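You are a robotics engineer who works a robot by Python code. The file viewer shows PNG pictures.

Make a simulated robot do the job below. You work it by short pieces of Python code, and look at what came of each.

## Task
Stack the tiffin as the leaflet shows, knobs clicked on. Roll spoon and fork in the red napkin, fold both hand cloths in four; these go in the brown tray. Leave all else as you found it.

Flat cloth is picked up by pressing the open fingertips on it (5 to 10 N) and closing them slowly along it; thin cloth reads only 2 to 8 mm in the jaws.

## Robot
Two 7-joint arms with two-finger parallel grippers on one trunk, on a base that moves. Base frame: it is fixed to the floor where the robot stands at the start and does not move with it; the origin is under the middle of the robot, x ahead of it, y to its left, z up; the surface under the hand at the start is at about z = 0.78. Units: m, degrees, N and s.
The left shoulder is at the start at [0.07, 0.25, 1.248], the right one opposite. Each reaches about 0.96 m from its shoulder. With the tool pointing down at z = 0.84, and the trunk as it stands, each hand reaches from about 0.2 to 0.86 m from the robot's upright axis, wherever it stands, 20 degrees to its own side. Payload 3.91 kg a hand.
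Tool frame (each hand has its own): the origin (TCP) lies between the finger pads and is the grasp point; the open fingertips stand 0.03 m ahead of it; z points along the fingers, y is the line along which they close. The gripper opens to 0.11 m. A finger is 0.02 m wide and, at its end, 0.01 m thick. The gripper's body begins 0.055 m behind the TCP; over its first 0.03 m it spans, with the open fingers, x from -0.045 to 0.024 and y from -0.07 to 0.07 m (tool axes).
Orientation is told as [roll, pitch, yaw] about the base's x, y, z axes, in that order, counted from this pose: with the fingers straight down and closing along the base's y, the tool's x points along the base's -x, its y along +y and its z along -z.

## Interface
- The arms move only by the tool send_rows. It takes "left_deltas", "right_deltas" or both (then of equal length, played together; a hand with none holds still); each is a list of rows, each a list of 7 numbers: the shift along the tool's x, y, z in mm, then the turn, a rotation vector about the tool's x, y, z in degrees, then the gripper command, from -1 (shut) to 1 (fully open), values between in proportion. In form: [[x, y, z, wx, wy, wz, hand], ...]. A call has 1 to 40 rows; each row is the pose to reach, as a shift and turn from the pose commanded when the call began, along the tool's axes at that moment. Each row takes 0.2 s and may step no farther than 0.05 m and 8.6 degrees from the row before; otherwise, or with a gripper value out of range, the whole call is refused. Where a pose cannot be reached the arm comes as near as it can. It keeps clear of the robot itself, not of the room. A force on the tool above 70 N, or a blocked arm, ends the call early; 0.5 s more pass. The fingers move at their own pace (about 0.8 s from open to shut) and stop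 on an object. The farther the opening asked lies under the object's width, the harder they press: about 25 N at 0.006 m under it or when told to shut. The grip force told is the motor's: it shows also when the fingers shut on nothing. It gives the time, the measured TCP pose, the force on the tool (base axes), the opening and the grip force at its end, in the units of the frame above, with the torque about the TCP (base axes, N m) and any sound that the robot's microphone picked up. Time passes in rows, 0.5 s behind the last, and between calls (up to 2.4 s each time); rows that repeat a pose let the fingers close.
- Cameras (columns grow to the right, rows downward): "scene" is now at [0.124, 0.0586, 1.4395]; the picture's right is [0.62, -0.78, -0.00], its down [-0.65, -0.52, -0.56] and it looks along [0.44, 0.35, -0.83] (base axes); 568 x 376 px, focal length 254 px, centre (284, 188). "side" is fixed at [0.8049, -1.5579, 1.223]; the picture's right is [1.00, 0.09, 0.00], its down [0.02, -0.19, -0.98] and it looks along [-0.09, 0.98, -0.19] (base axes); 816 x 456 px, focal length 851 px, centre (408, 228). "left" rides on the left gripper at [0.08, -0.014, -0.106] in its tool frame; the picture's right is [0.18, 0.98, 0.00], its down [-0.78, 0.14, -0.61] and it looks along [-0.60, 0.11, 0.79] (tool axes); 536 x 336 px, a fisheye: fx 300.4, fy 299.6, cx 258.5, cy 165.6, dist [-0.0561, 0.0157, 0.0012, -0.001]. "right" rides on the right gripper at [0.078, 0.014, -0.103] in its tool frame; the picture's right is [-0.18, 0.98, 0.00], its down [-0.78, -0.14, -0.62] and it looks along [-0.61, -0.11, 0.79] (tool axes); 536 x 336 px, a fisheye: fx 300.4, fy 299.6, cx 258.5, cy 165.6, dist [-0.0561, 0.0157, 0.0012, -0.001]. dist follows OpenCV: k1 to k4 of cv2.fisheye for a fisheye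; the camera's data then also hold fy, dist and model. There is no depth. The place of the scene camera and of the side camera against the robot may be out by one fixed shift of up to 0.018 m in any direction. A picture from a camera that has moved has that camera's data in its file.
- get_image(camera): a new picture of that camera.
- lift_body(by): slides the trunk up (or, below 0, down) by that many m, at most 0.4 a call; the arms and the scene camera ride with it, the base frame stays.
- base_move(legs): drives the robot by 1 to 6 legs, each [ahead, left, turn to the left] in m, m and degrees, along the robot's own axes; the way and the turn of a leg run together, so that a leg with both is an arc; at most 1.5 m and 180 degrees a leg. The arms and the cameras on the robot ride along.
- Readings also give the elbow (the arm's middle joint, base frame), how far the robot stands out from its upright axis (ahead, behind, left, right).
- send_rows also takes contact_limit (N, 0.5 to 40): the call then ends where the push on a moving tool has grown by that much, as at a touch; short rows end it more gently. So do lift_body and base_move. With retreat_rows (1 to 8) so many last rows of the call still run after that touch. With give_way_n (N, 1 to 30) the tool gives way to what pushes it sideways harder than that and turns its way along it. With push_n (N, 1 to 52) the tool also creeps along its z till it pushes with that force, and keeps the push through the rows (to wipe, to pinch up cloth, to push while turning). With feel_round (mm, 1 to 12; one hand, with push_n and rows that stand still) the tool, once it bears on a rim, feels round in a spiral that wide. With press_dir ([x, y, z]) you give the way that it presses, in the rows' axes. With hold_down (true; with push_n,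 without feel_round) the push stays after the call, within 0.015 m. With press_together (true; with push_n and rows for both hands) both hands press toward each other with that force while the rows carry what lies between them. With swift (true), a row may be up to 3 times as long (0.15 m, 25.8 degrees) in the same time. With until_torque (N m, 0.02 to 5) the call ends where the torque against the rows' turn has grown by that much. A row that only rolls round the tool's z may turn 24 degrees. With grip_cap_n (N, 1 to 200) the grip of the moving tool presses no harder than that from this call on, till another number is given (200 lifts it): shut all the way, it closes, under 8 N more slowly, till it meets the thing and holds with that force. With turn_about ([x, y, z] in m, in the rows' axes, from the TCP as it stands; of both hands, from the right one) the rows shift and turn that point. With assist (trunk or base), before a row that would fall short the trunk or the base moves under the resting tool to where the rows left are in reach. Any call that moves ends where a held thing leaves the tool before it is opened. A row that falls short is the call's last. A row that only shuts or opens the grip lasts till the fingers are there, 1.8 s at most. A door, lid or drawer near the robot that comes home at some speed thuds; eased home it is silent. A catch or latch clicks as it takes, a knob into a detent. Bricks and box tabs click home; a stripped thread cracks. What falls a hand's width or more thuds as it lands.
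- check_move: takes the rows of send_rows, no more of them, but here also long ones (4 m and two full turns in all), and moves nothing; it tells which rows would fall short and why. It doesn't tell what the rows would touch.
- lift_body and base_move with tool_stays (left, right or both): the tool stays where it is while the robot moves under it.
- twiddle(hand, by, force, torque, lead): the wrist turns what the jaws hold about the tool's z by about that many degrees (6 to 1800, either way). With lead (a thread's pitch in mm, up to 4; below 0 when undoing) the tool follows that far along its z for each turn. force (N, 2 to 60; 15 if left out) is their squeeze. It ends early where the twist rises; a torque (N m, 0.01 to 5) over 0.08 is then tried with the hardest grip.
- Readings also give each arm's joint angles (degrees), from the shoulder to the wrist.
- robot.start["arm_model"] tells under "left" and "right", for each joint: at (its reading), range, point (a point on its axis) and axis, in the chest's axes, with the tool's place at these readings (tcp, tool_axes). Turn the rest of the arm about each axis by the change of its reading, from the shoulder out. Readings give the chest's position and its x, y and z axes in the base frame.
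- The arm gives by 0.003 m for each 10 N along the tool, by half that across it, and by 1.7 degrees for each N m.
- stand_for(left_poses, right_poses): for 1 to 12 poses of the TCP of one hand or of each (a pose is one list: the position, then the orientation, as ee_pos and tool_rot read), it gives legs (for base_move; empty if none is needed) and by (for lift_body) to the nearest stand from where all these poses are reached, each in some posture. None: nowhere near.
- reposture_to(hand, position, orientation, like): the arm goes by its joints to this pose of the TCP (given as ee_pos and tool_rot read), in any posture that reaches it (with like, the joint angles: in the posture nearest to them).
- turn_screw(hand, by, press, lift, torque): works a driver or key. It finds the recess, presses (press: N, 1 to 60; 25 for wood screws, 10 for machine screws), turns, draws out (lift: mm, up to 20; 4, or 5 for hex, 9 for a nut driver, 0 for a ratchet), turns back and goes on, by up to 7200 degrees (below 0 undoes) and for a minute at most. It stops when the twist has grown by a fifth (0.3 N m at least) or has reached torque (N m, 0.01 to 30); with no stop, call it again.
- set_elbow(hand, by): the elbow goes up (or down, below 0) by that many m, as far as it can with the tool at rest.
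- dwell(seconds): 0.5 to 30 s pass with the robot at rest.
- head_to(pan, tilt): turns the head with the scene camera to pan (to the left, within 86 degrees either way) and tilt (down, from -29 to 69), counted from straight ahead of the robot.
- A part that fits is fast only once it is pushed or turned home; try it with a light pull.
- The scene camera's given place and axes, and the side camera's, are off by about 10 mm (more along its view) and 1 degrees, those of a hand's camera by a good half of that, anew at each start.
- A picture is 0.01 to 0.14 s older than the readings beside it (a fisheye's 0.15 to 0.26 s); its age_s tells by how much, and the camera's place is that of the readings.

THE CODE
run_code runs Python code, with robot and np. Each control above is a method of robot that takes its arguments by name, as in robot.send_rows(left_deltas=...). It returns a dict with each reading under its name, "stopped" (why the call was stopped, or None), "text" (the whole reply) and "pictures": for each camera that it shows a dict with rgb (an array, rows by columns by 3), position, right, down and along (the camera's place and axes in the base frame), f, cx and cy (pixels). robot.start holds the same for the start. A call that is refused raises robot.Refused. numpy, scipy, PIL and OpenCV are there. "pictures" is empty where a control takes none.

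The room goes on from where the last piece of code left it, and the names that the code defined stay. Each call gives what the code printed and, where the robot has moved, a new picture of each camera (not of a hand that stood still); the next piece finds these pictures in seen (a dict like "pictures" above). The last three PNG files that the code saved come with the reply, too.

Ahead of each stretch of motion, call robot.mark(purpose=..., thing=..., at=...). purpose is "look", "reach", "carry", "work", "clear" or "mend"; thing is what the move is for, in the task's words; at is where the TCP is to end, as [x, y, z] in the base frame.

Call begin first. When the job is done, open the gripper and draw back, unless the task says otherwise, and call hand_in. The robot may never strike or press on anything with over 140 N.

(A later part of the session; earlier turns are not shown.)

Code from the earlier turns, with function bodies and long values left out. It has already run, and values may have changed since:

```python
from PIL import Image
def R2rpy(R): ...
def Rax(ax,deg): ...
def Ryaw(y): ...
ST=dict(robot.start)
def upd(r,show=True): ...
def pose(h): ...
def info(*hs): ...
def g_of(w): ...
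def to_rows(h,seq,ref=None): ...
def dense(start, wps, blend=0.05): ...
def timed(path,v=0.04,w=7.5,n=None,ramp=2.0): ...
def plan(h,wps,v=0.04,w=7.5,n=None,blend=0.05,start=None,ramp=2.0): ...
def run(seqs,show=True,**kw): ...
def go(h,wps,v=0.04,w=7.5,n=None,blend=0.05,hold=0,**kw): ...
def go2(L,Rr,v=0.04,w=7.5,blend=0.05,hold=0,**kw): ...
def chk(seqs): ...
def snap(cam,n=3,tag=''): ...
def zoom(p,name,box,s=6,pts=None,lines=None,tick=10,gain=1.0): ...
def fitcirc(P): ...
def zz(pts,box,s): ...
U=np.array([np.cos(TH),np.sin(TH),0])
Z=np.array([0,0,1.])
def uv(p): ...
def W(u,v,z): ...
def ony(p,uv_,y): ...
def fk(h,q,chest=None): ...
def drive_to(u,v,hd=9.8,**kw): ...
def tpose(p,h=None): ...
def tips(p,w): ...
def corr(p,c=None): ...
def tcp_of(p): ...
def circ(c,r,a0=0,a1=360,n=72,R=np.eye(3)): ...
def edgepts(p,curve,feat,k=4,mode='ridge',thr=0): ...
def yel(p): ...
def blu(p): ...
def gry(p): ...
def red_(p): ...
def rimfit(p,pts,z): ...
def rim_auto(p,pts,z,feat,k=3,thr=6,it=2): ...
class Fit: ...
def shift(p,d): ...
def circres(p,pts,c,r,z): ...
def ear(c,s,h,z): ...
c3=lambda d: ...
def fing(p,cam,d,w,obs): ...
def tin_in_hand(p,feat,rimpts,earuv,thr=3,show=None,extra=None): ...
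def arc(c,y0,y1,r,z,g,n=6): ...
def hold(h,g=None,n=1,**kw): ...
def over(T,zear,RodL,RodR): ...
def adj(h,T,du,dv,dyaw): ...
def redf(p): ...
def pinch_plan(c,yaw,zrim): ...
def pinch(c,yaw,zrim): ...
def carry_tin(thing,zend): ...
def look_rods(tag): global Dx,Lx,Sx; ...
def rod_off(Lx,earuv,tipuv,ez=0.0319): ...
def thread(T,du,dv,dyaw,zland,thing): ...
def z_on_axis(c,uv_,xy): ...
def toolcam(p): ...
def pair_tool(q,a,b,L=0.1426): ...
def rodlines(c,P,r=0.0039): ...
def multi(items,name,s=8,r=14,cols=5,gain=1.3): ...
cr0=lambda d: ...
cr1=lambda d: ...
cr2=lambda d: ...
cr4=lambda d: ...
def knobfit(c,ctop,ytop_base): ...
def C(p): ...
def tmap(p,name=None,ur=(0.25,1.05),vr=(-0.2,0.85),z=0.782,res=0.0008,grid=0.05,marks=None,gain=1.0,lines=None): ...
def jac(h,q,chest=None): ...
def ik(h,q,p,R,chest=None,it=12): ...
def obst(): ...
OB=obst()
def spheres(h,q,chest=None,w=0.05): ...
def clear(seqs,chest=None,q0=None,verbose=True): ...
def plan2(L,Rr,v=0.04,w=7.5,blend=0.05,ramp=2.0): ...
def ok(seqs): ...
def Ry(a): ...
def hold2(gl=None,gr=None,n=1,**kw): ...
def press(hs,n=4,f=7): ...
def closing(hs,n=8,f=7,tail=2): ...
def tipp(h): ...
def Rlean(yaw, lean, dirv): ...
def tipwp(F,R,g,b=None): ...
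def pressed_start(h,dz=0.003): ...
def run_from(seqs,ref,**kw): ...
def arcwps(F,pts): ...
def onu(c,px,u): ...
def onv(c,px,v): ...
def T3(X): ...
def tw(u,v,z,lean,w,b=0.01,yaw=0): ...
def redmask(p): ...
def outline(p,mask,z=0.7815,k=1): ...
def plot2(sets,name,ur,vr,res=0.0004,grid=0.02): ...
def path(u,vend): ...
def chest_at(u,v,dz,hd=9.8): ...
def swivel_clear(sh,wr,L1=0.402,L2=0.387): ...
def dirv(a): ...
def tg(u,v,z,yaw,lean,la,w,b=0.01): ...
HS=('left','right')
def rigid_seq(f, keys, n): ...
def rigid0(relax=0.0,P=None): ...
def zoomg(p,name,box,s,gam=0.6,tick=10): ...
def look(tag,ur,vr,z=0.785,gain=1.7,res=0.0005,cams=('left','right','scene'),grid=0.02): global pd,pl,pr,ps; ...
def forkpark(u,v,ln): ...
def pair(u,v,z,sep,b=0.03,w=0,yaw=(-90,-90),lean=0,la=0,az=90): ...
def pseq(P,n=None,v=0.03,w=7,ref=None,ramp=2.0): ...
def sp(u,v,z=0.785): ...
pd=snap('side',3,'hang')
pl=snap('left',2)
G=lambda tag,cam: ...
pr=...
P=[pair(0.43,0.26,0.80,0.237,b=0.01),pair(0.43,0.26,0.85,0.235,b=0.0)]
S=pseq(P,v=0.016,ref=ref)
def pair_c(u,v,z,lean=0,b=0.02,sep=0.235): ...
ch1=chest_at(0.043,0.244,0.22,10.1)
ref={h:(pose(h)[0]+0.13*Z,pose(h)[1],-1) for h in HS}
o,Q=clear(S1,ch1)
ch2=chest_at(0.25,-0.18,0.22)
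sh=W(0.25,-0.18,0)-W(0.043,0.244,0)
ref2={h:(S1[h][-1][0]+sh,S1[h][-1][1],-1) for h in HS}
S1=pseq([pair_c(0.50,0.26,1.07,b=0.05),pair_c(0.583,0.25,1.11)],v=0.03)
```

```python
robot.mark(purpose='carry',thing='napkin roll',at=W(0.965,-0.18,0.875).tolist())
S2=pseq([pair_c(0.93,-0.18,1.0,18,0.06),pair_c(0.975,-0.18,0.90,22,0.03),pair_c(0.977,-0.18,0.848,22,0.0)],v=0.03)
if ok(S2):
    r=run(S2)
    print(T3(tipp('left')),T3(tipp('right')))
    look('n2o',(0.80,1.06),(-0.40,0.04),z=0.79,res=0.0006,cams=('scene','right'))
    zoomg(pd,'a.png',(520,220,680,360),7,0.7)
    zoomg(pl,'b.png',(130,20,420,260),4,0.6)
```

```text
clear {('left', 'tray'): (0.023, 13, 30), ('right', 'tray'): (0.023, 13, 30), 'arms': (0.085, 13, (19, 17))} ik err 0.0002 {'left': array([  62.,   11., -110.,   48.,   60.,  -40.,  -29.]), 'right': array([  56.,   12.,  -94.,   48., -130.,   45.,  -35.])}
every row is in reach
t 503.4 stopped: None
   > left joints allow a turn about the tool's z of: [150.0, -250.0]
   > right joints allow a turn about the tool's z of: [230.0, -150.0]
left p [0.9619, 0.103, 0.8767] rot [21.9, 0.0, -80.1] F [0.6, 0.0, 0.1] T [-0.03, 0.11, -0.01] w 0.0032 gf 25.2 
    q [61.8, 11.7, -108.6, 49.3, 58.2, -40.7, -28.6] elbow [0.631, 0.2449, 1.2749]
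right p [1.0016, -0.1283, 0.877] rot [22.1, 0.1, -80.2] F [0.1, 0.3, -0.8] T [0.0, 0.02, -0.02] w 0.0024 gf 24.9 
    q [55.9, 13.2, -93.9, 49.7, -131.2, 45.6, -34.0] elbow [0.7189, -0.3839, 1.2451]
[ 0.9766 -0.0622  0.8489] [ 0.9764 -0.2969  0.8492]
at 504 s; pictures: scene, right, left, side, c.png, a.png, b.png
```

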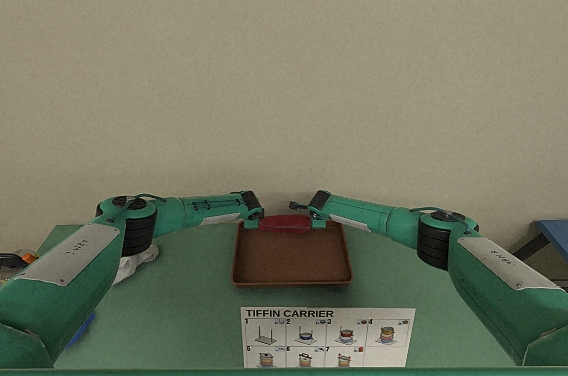

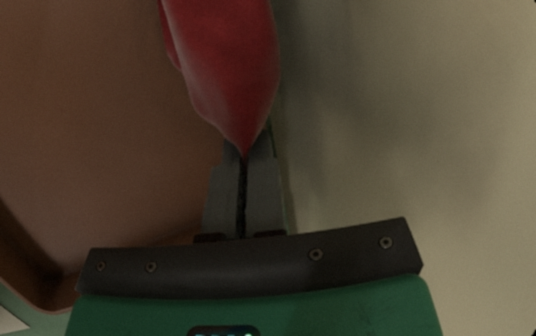

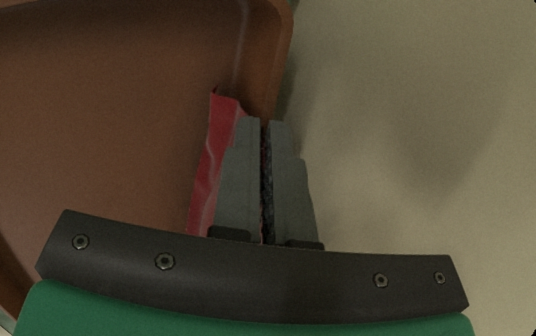

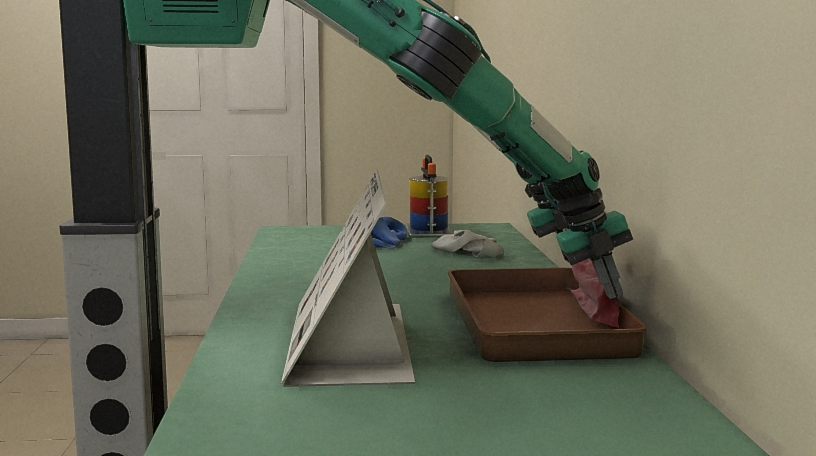

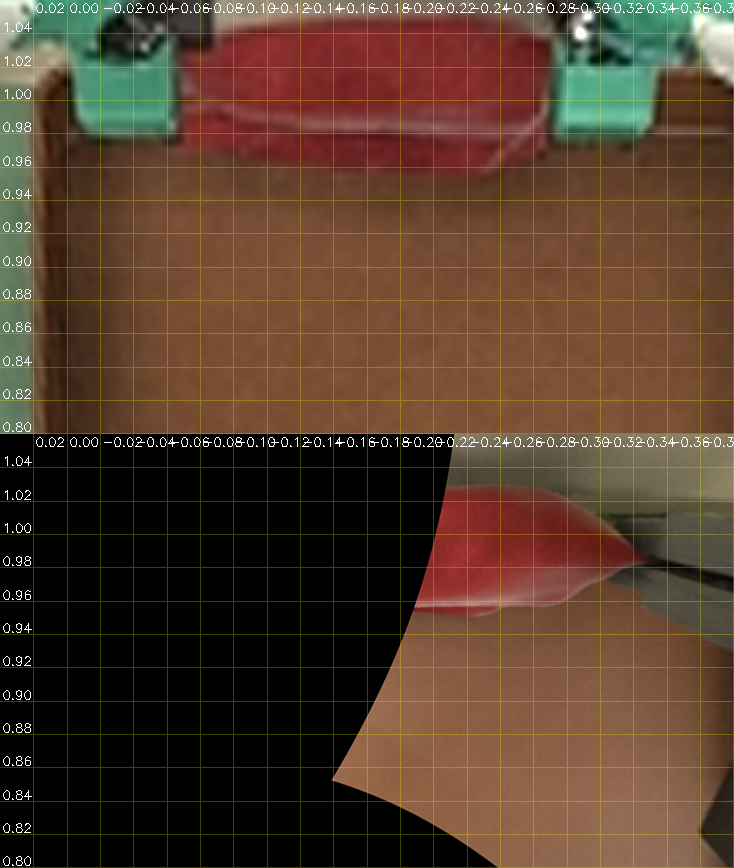

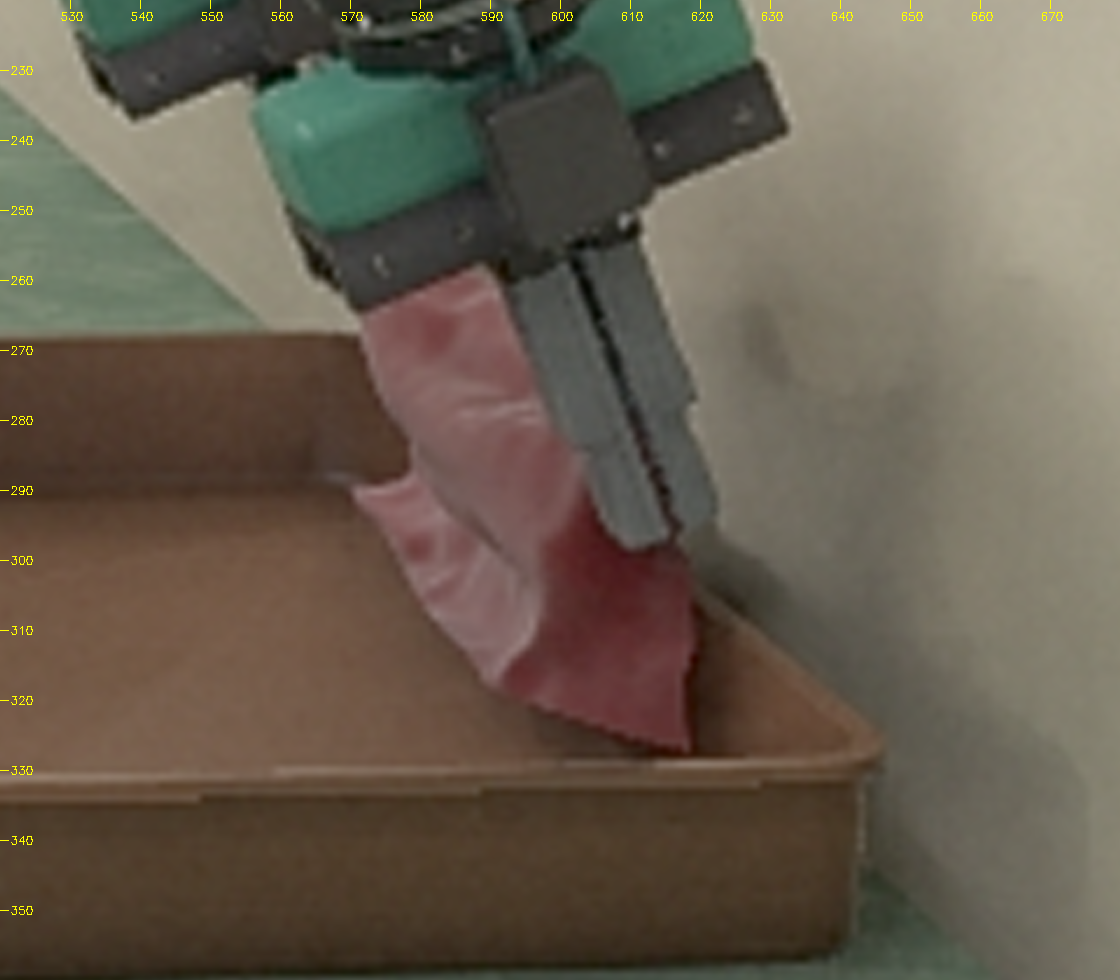

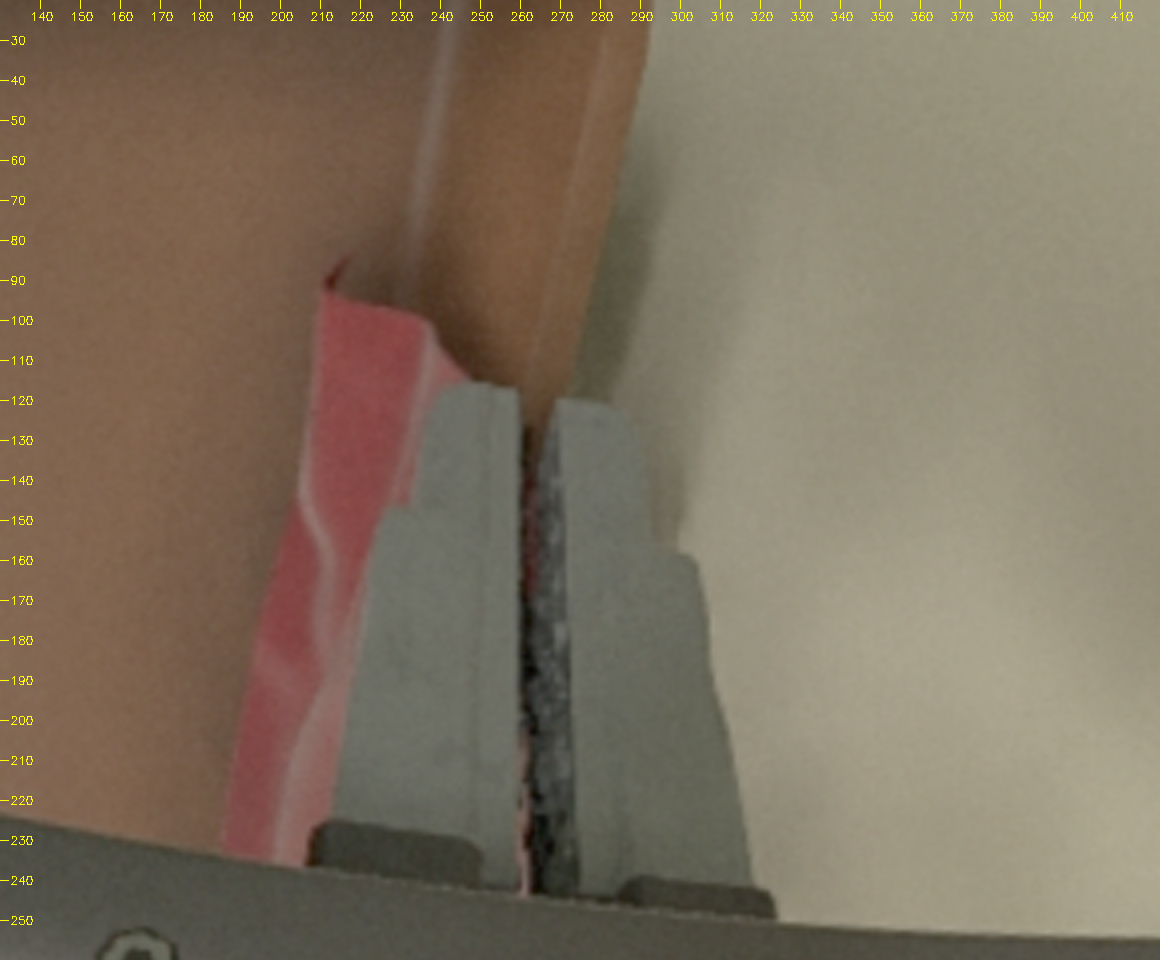

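```python
robot.mark(purpose='carry',thing='napkin roll',at=W(0.912,-0.18,0.83).tolist())
S2=pseq([pair_c(0.967,-0.18,0.824,22,0.006),pair_c(0.945,-0.18,0.813,22,0.01),pair_c(0.922,-0.18,0.805,22,0.0)],v=0.012)
if ok(S2):
    r=run(S2)
    print(T3(tipp('left')),T3(tipp('right')))
    look('n2p',(0.80,1.06),(-0.40,0.04),z=0.79,res=0.0006,cams=('scene','right'))
    zoomg(pd,'a.png',(500,220,660,360),7,0.7)
    zoomg(pl,'b.png',(130,20,420,260),4,0.6)
```

```text
clear {('left', 'tray'): (0.02, 1, 30), ('left', 'table'): (0.079, 8), ('right', 'tray'): (0.02, 1, 30), ('right', 'table'): (0.079, 8), 'arms': (0.085, 8, (19, 17))} ik err 0.0002 {'left': array([  58.,   13., -111.,   54.,   49.,  -39.,  -18.]), 'right': array([  51.,   15.,  -96.,   54., -139.,   44.,  -26.])}
every row is in reach
t 505.7 stopped: None
   > left joints allow a turn about the tool's z of: [170.0, -250.0]
   > right joints allow a turn about the tool's z of: [220.0, -170.0]
left p [0.9078, 0.0929, 0.8331] rot [21.9, -0.1, -80.1] F [0.4, 0.1, 0.1] T [-0.02, 0.09, -0.01] w 0.0032 gf 25.3 
    q [58.2, 13.5, -111.6, 54.8, 48.8, -39.3, -17.4] elbow [0.6138, 0.2551, 1.2542]
right p [0.9479, -0.138, 0.8326] rot [22.0, 0.1, -80.2] F [0.3, 0.1, -0.7] T [0.01, 0.04, -0.02] w 0.0024 gf 24.8 
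    q [51.3, 15.4, -96.0, 54.8, -139.0, 44.2, -25.4] elbow [0.6999, -0.402, 1.2219]
[ 0.9216 -0.063   0.8053] [ 0.9218 -0.2973  0.8048]
at 506 s; pictures: scene, right, left, side, c.png, a.png, b.png
```

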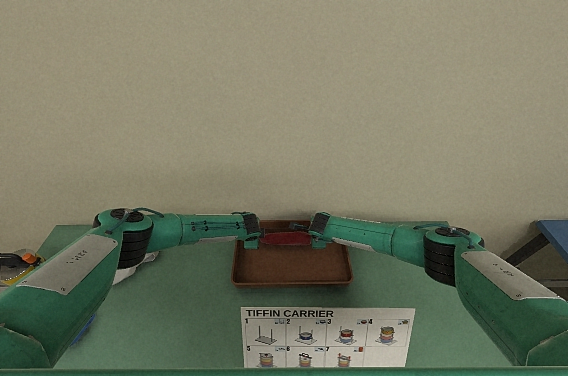

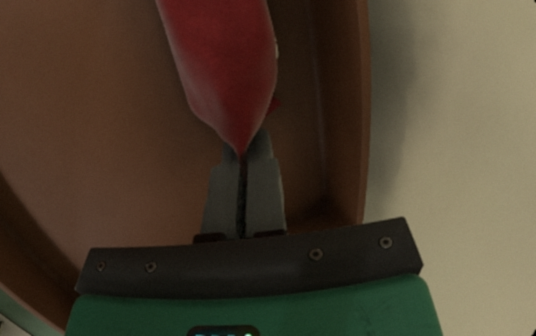

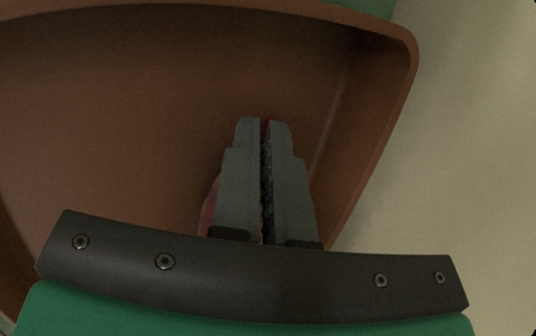

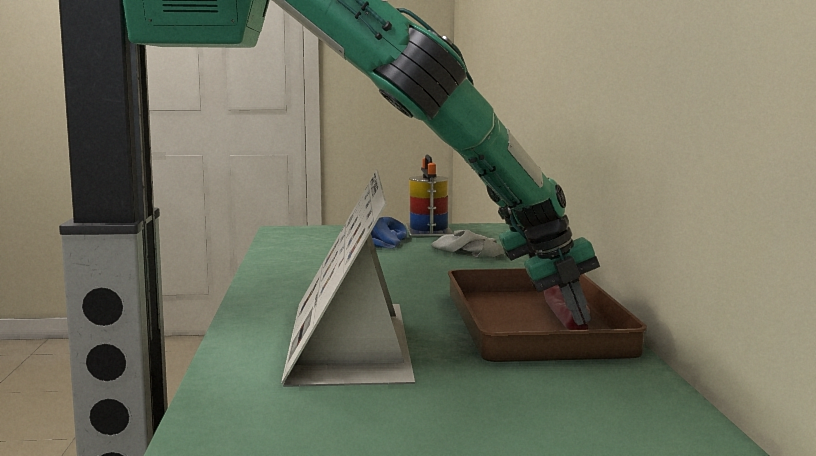

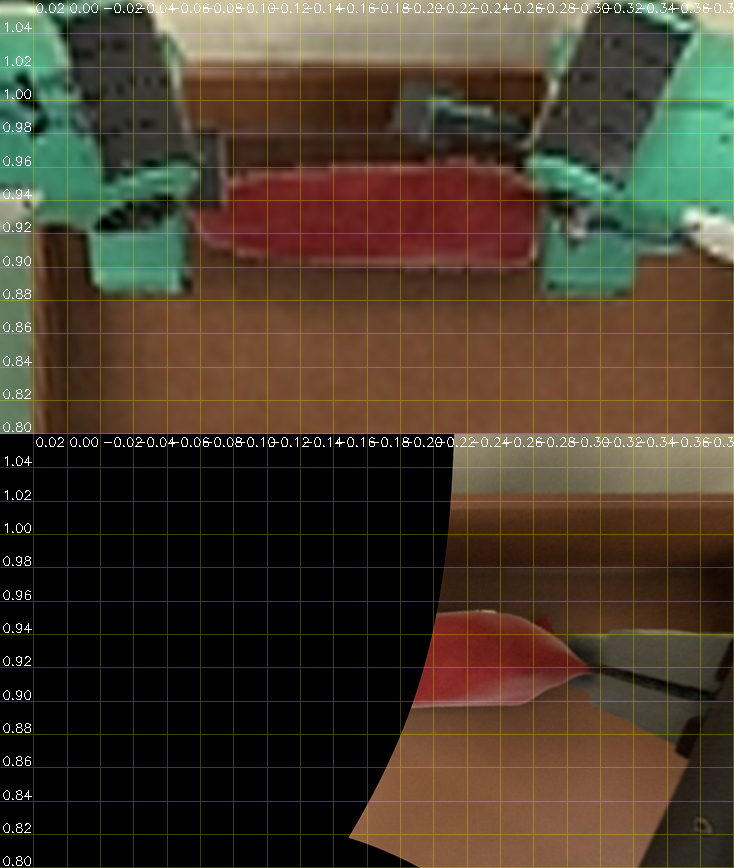

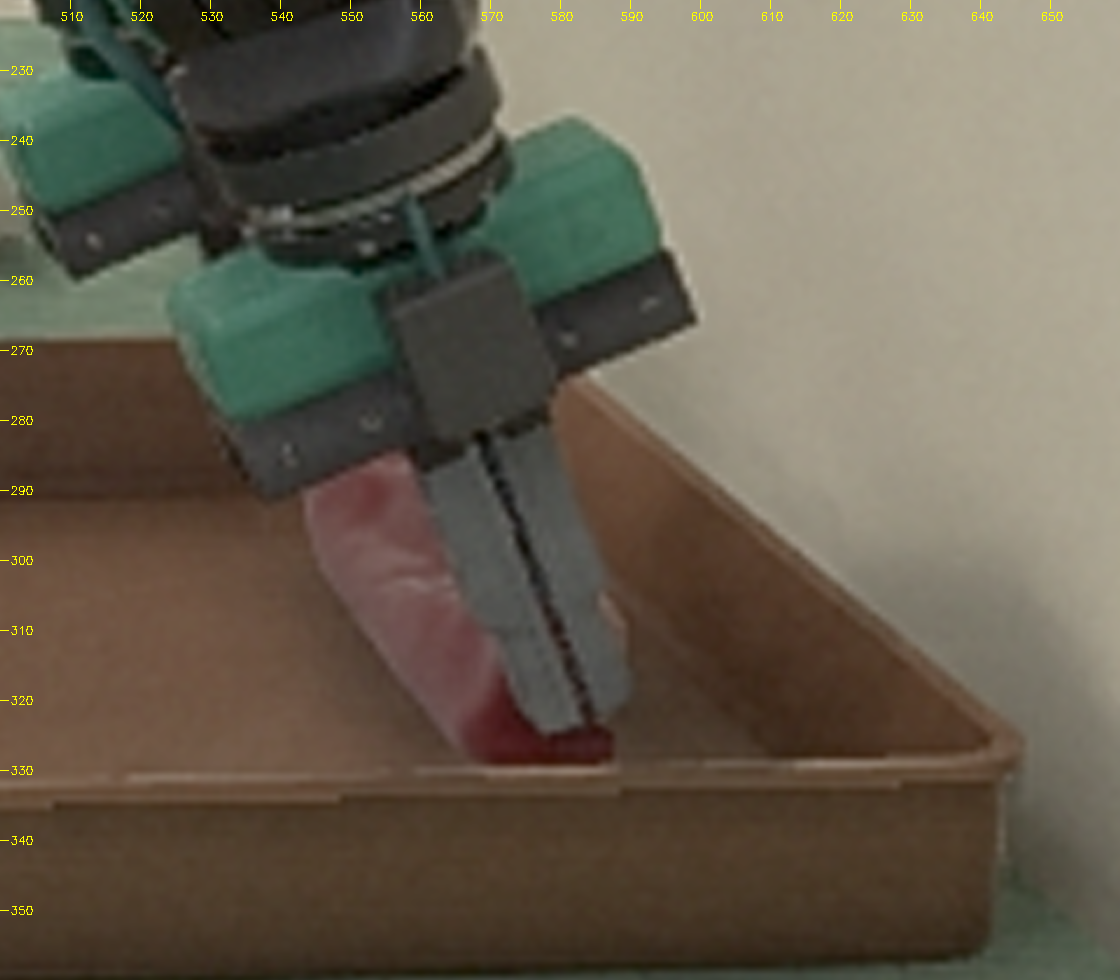

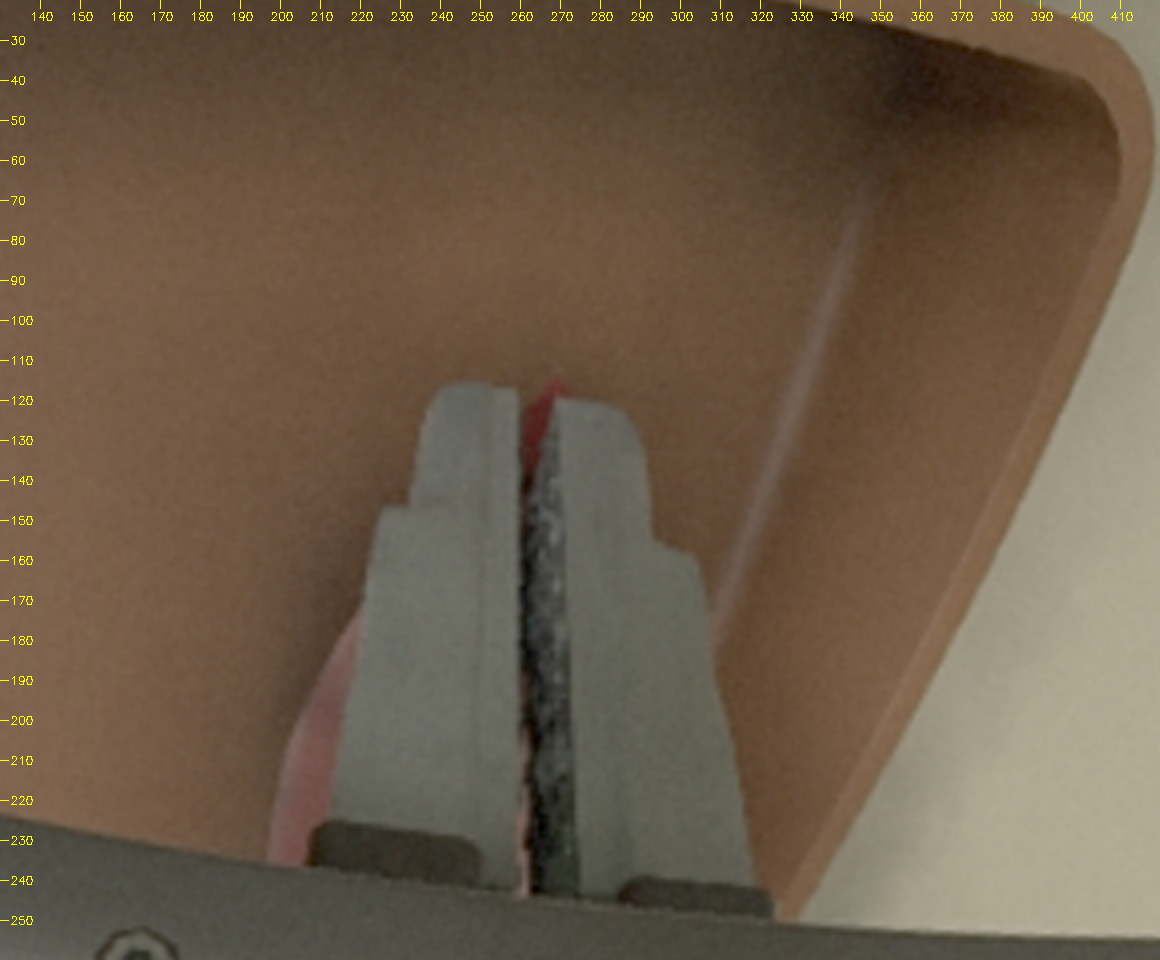

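```python
pr=snap('right',6,'n2p2'); pd=snap('side',6,'n2p2')
zoomg(pr,'a.png',(230,0,320,130),9,0.6)
zoomg(pd,'b.png',(565,285,605,335),20,0.7)
ims=[]
for tag in ('n2g','n2l','n2m','n2n','n2o','n2p'):
    p=G(tag,'right'); a=p['rgb'][0:130,240:310].astype(float); ims.append((255*(a/255)**0.6).astype(np.uint8))
Image.fromarray(np.hstack(ims)).resize((70*6*4,520),Image.BICUBIC).save('c.png')
```

```text
at 506 s; pictures: a.png, b.png, c.png
```

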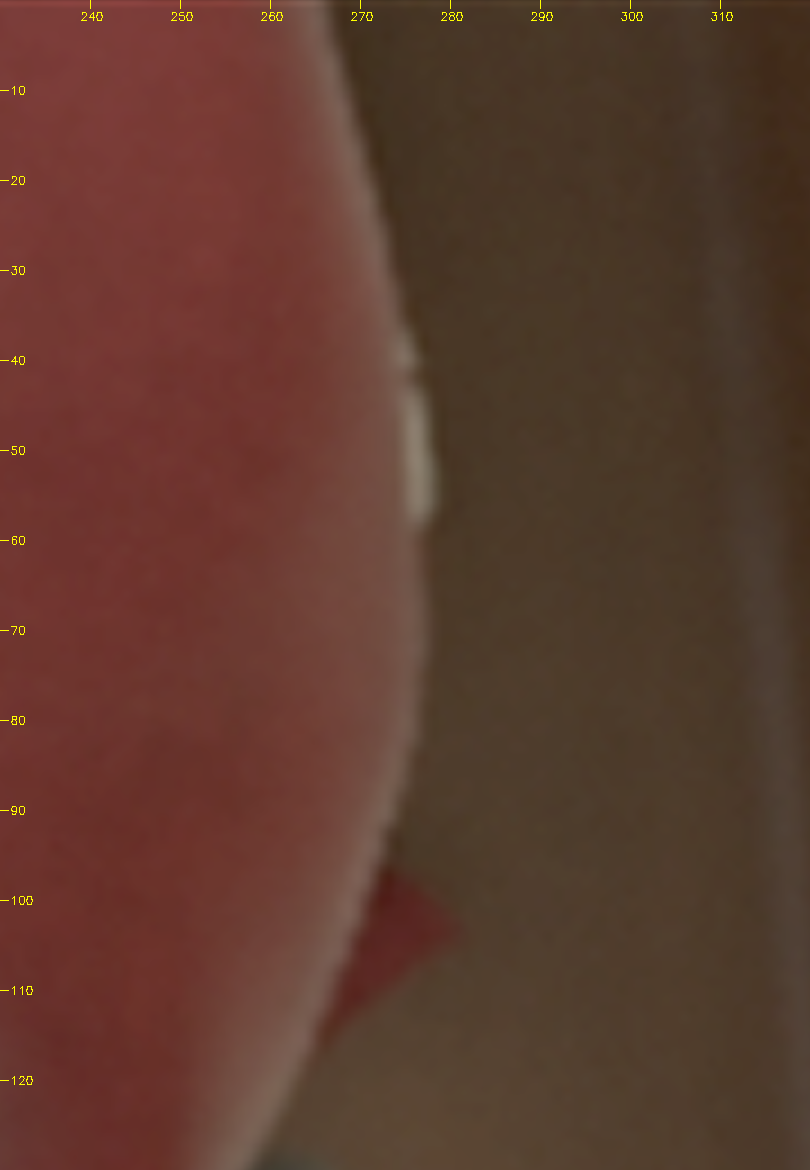

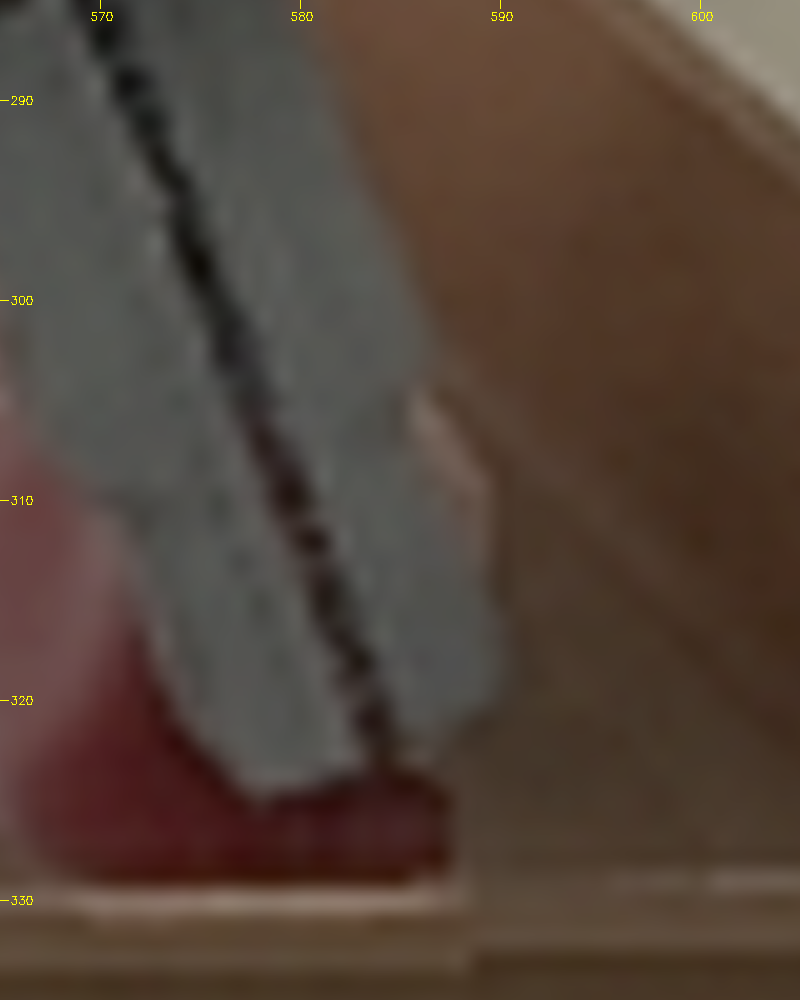

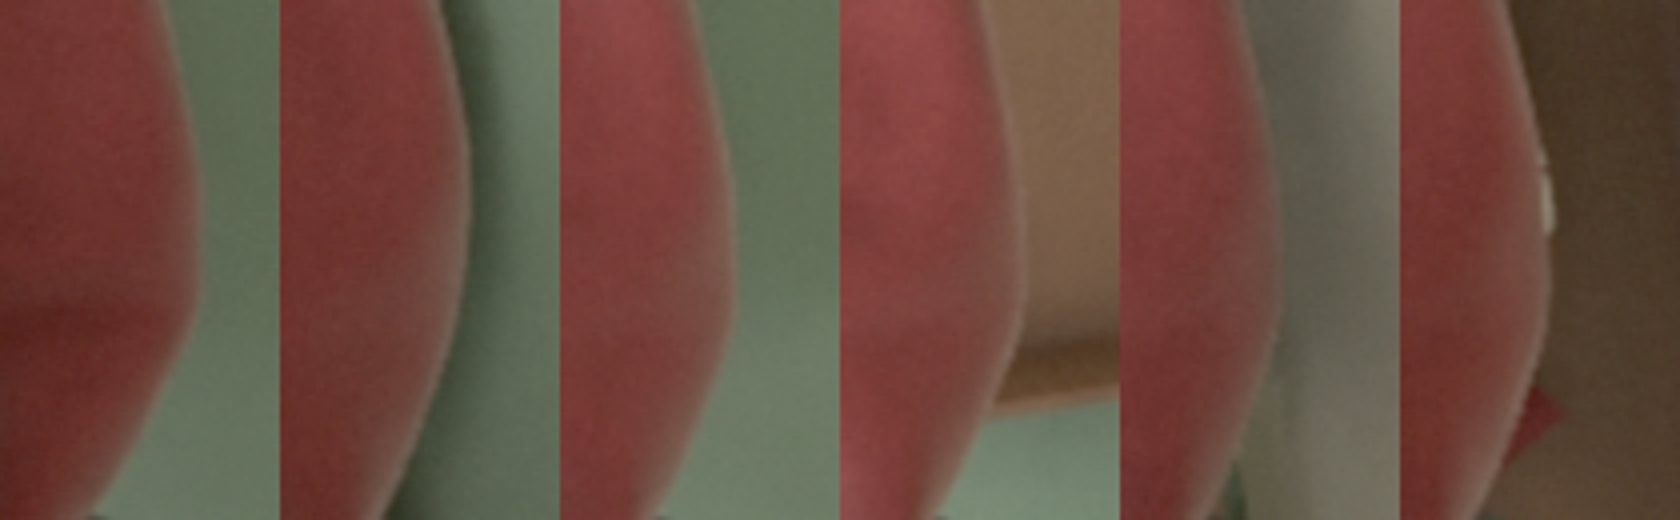

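```python
robot.mark(purpose='carry',thing='napkin roll',at=W(0.915,-0.18,0.82).tolist())
S=pseq([pair_c(0.923,-0.18,0.7915,16,0.0,sep=0.233)],n=4)
ref={h:S[h][-1] for h in HS}
r=run(S)
robot.mark(purpose='clear',thing='napkin roll',at=W(0.90,-0.18,0.93).tolist())
S=pseq([pair(0.923,-0.18,0.795,0.233,b=0.0,w=0.034,lean=16,la=180)],n=3)
ref={h:S[h][-1] for h in HS}
S2=pseq([pair(0.922,-0.18,0.80,0.262,b=0.006,w=0.04,lean=16,la=180),pair(0.90,-0.18,0.90,0.27,b=0.0,w=0.04,lean=12,la=180)],v=0.025,ref=ref)
S={h:S[h]+S2[h] for h in HS}
if ok(S):
    r=run(S,grip_cap_n=200)
    look('n2q',(0.84,1.02),(-0.38,0.02),z=0.795,res=0.0005,cams=('scene','right','left'))
    zoomg(pd,'a.png',(500,260,660,360),7,0.7)
    zoomg(pr,'b.png',(180,0,400,160),5,0.6)
```

```text
t 507.0 stopped: None
   > left joints allow a turn about the tool's z of: [140.0, -250.0]
   > right joints allow a turn about the tool's z of: [230.0, -140.0]
left p [0.9121, 0.0932, 0.8202] rot [16.0, -0.1, -80.2] F [0.4, 0.1, 0.6] T [-0.02, 0.08, 0.0] w 0.0032 gf 25.0 
    q [56.9, 10.3, -109.5, 46.5, 61.9, -40.1, -31.5] elbow [0.6159, 0.2331, 1.2451]
right p [0.9521, -0.1364, 0.8207] rot [15.8, -0.3, -80.2] F [0.1, 0.0, -0.1] T [0.03, 0.01, -0.02] w 0.0024 gf 25.2 
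    q [51.4, 11.6, -94.7, 46.4, -127.8, 45.5, -36.8] elbow [0.6998, -0.3759, 1.2201]
clear {('left', 'tray'): (0.042, 5, 26), ('left', 'table'): (0.074, 0), ('right', 'tray'): (0.048, 4, 30), ('right', 'table'): (0.074, 0), 'arms': (0.082, 0, (19, 17))} ik err 0.0001 {'left': array([  67.,   22., -109.,   71.,   64.,  -52.,  -26.]), 'right': array([  59.,   24.,  -94.,   71., -125.,   60.,  -32.])}
every row is in reach
t 510.0 stopped: None
   > left joints allow a turn about the tool's z of: [150.0, -250.0]
   > right joints allow a turn about the tool's z of: [230.0, -150.0]
left p [0.8882, 0.1075, 0.9286] rot [12.2, 0.1, -80.6] F [0.9, 0.2, 0.2] T [-0.03, 0.11, 0.0] w 0.04 gf 0.0 
    q [68.2, 22.2, -110.4, 72.2, 63.6, -51.4, -25.0] elbow [0.6211, 0.3161, 1.3202]
right p [0.9344, -0.1593, 0.9289] rot [12.4, 0.3, -80.2] F [0.5, 0.4, 0.1] T [-0.03, 0.07, -0.03] w 0.0402 gf 0.0 
    q [58.6, 24.6, -93.5, 72.5, -125.5, 59.3, -30.9] elbow [0.723, -0.4609, 1.272]
at 510 s; pictures: scene, right, left, side, c.png, a.png, b.png
```

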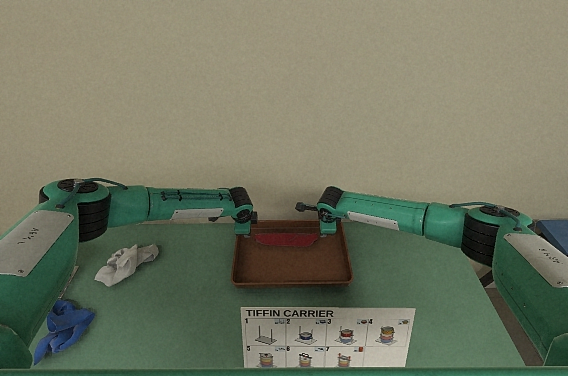

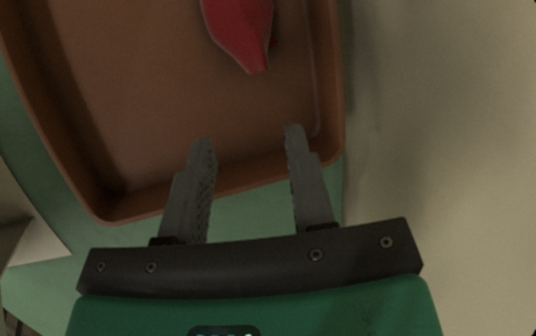

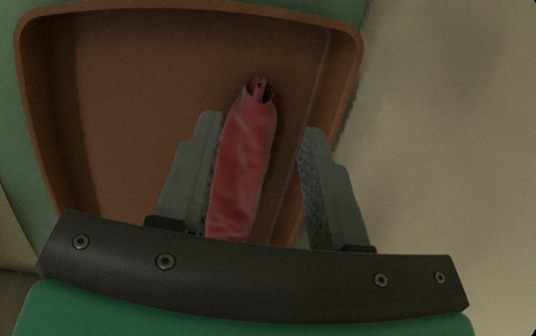

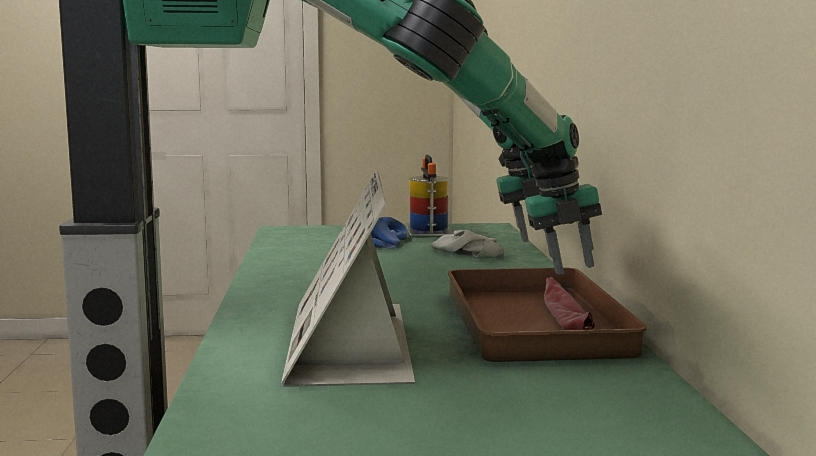

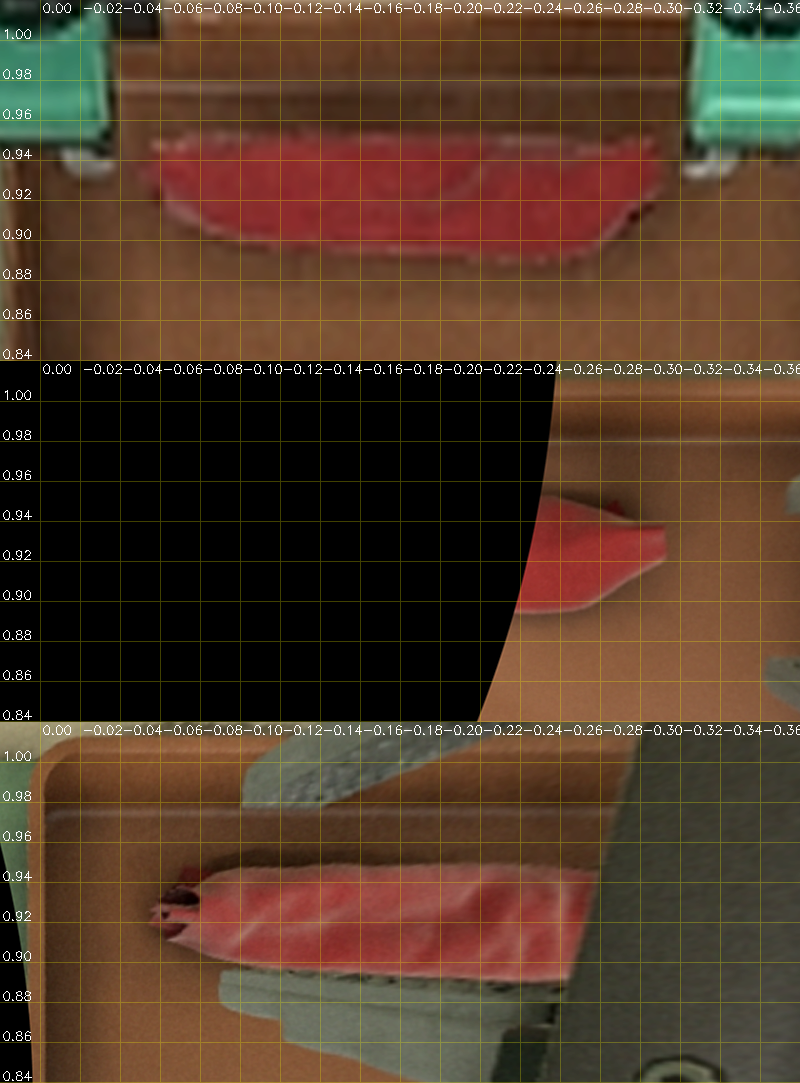

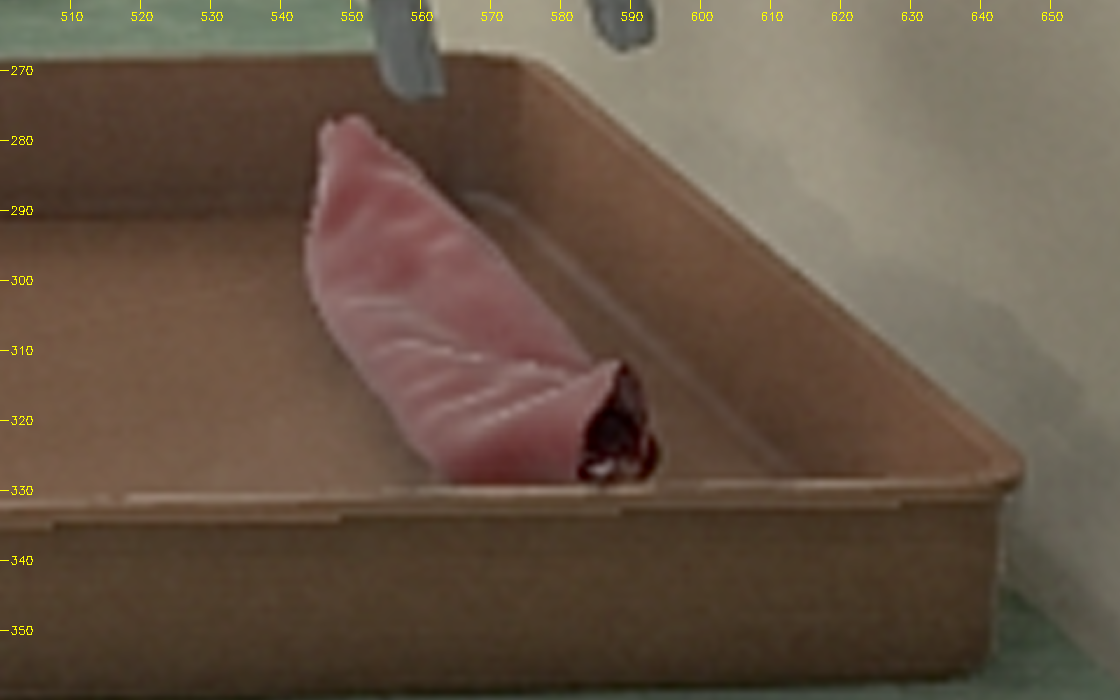

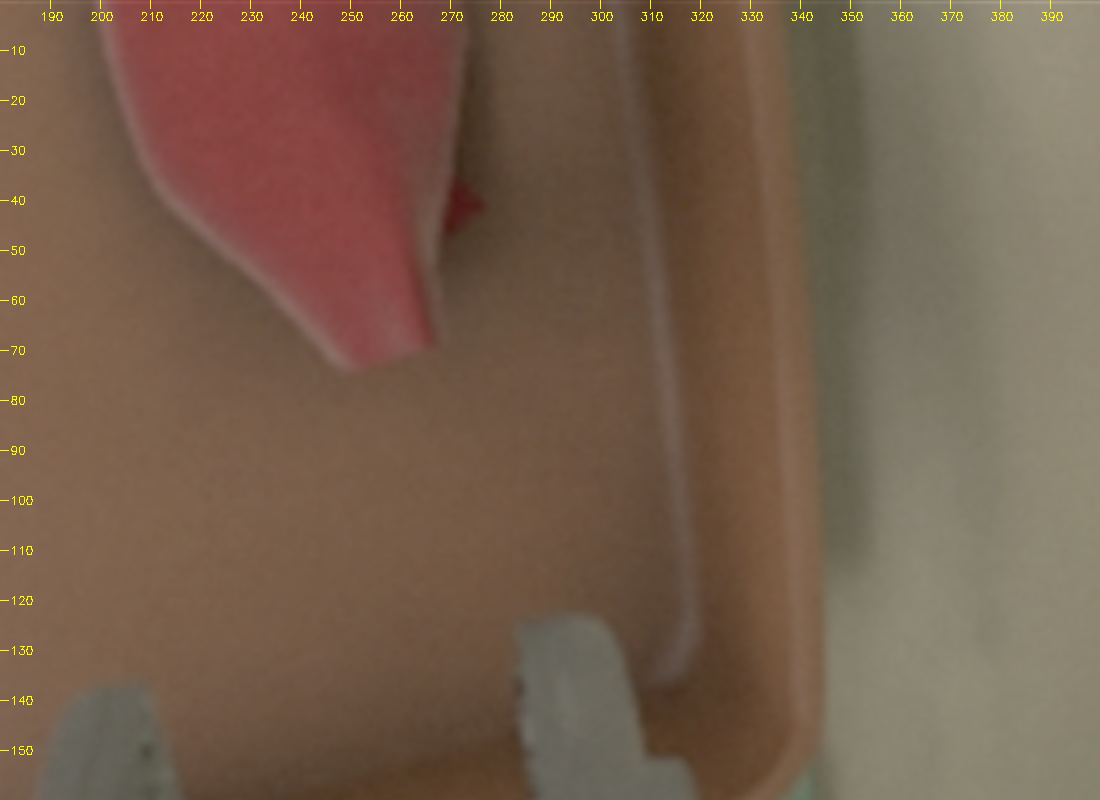

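```python
robot.mark(purpose='reach',thing='blue hand cloth',at=W(0.56,0.45,1.13).tolist())
L=[tg(0.86,-0.03,1.04,-90,5,180,0.04,0.06),tg(0.76,0.0,1.10,-90,0,180,0.04)]
Rr=[tg(0.86,-0.32,1.04,-90,5,180,0.04,0.06),tg(0.71,-0.33,1.10,-90,0,180,0.04)]
S=plan2(L,Rr,v=0.04)
if ok(S):
    r=run(S)
    pl=snap('left',2,'roll final'); 
    r=drive_to(0.06,0.27); info()
    look('c0',(0.44,1.0),(0.24,0.72),z=0.79,res=0.0007,cams=('left','scene'),grid=0.04)
    zoomg(pl,'a.png',(60,0,536,260),3,0.7)
```

```text
clear {('left', 'tray'): (0.08, 0, 26)} ik err 0.0001 {'left': array([  85.,   43., -107.,  111.,   79.,  -72.,  -19.]), 'right': array([  69.,   42.,  -89.,  119., -110.,   86.,  -13.])}
every row is in reach
t 512.5 stopped: None
   > left joints allow a turn about the tool's z of: [150.0, -190.0]
   > right joints allow a turn about the tool's z of: [200.0, -160.0]
left p [0.749, 0.1286, 1.1303] rot [0.3, 0.0, -80.2] F [0.5, 0.3, 0.5] T [-0.03, 0.04, -0.01] w 0.04 gf 0.2 
    q [84.9, 42.5, -106.5, 111.9, 78.1, -72.8, -18.2] elbow [0.559, 0.4291, 1.4341]
right p [0.7565, -0.2039, 1.1309] rot [-0.1, -0.2, -80.0] F [0.4, 0.0, -0.1] T [0.02, 0.05, -0.01] w 0.0402 gf 0.1 
    q [69.1, 42.6, -89.5, 119.1, -110.2, 85.8, -13.0] elbow [0.713, -0.5709, 1.3579]
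t 515.5 stopped: None
robot uv [0.0613 0.2643 0.    ] 9.9 stands out [0.57, 0.29, 0.58, 0.58]
left p [0.4881, 0.5333, 1.1299] rot [0.2, 0.1, -79.8] F [0.8, 0.2, 0.7] T [-0.03, 0.1, 0.0] w 0.04 gf 0.1 
    q [84.9, 42.5, -106.5, 111.8, 78.2, -72.8, -18.2] elbow [0.2962, 0.8338, 1.4341]
right p [0.4972, 0.2013, 1.1307] rot [-0.2, -0.1, -79.6] F [0.7, 0.2, 0.1] T [-0.01, 0.1, -0.02] w 0.0402 gf 0.1 
    q [69.1, 42.5, -89.4, 119.0, -110.2, 85.9, -13.0] elbow [0.456, -0.1639, 1.3579]
at 515 s; pictures: scene, right, left, side, c.png, a.png
```

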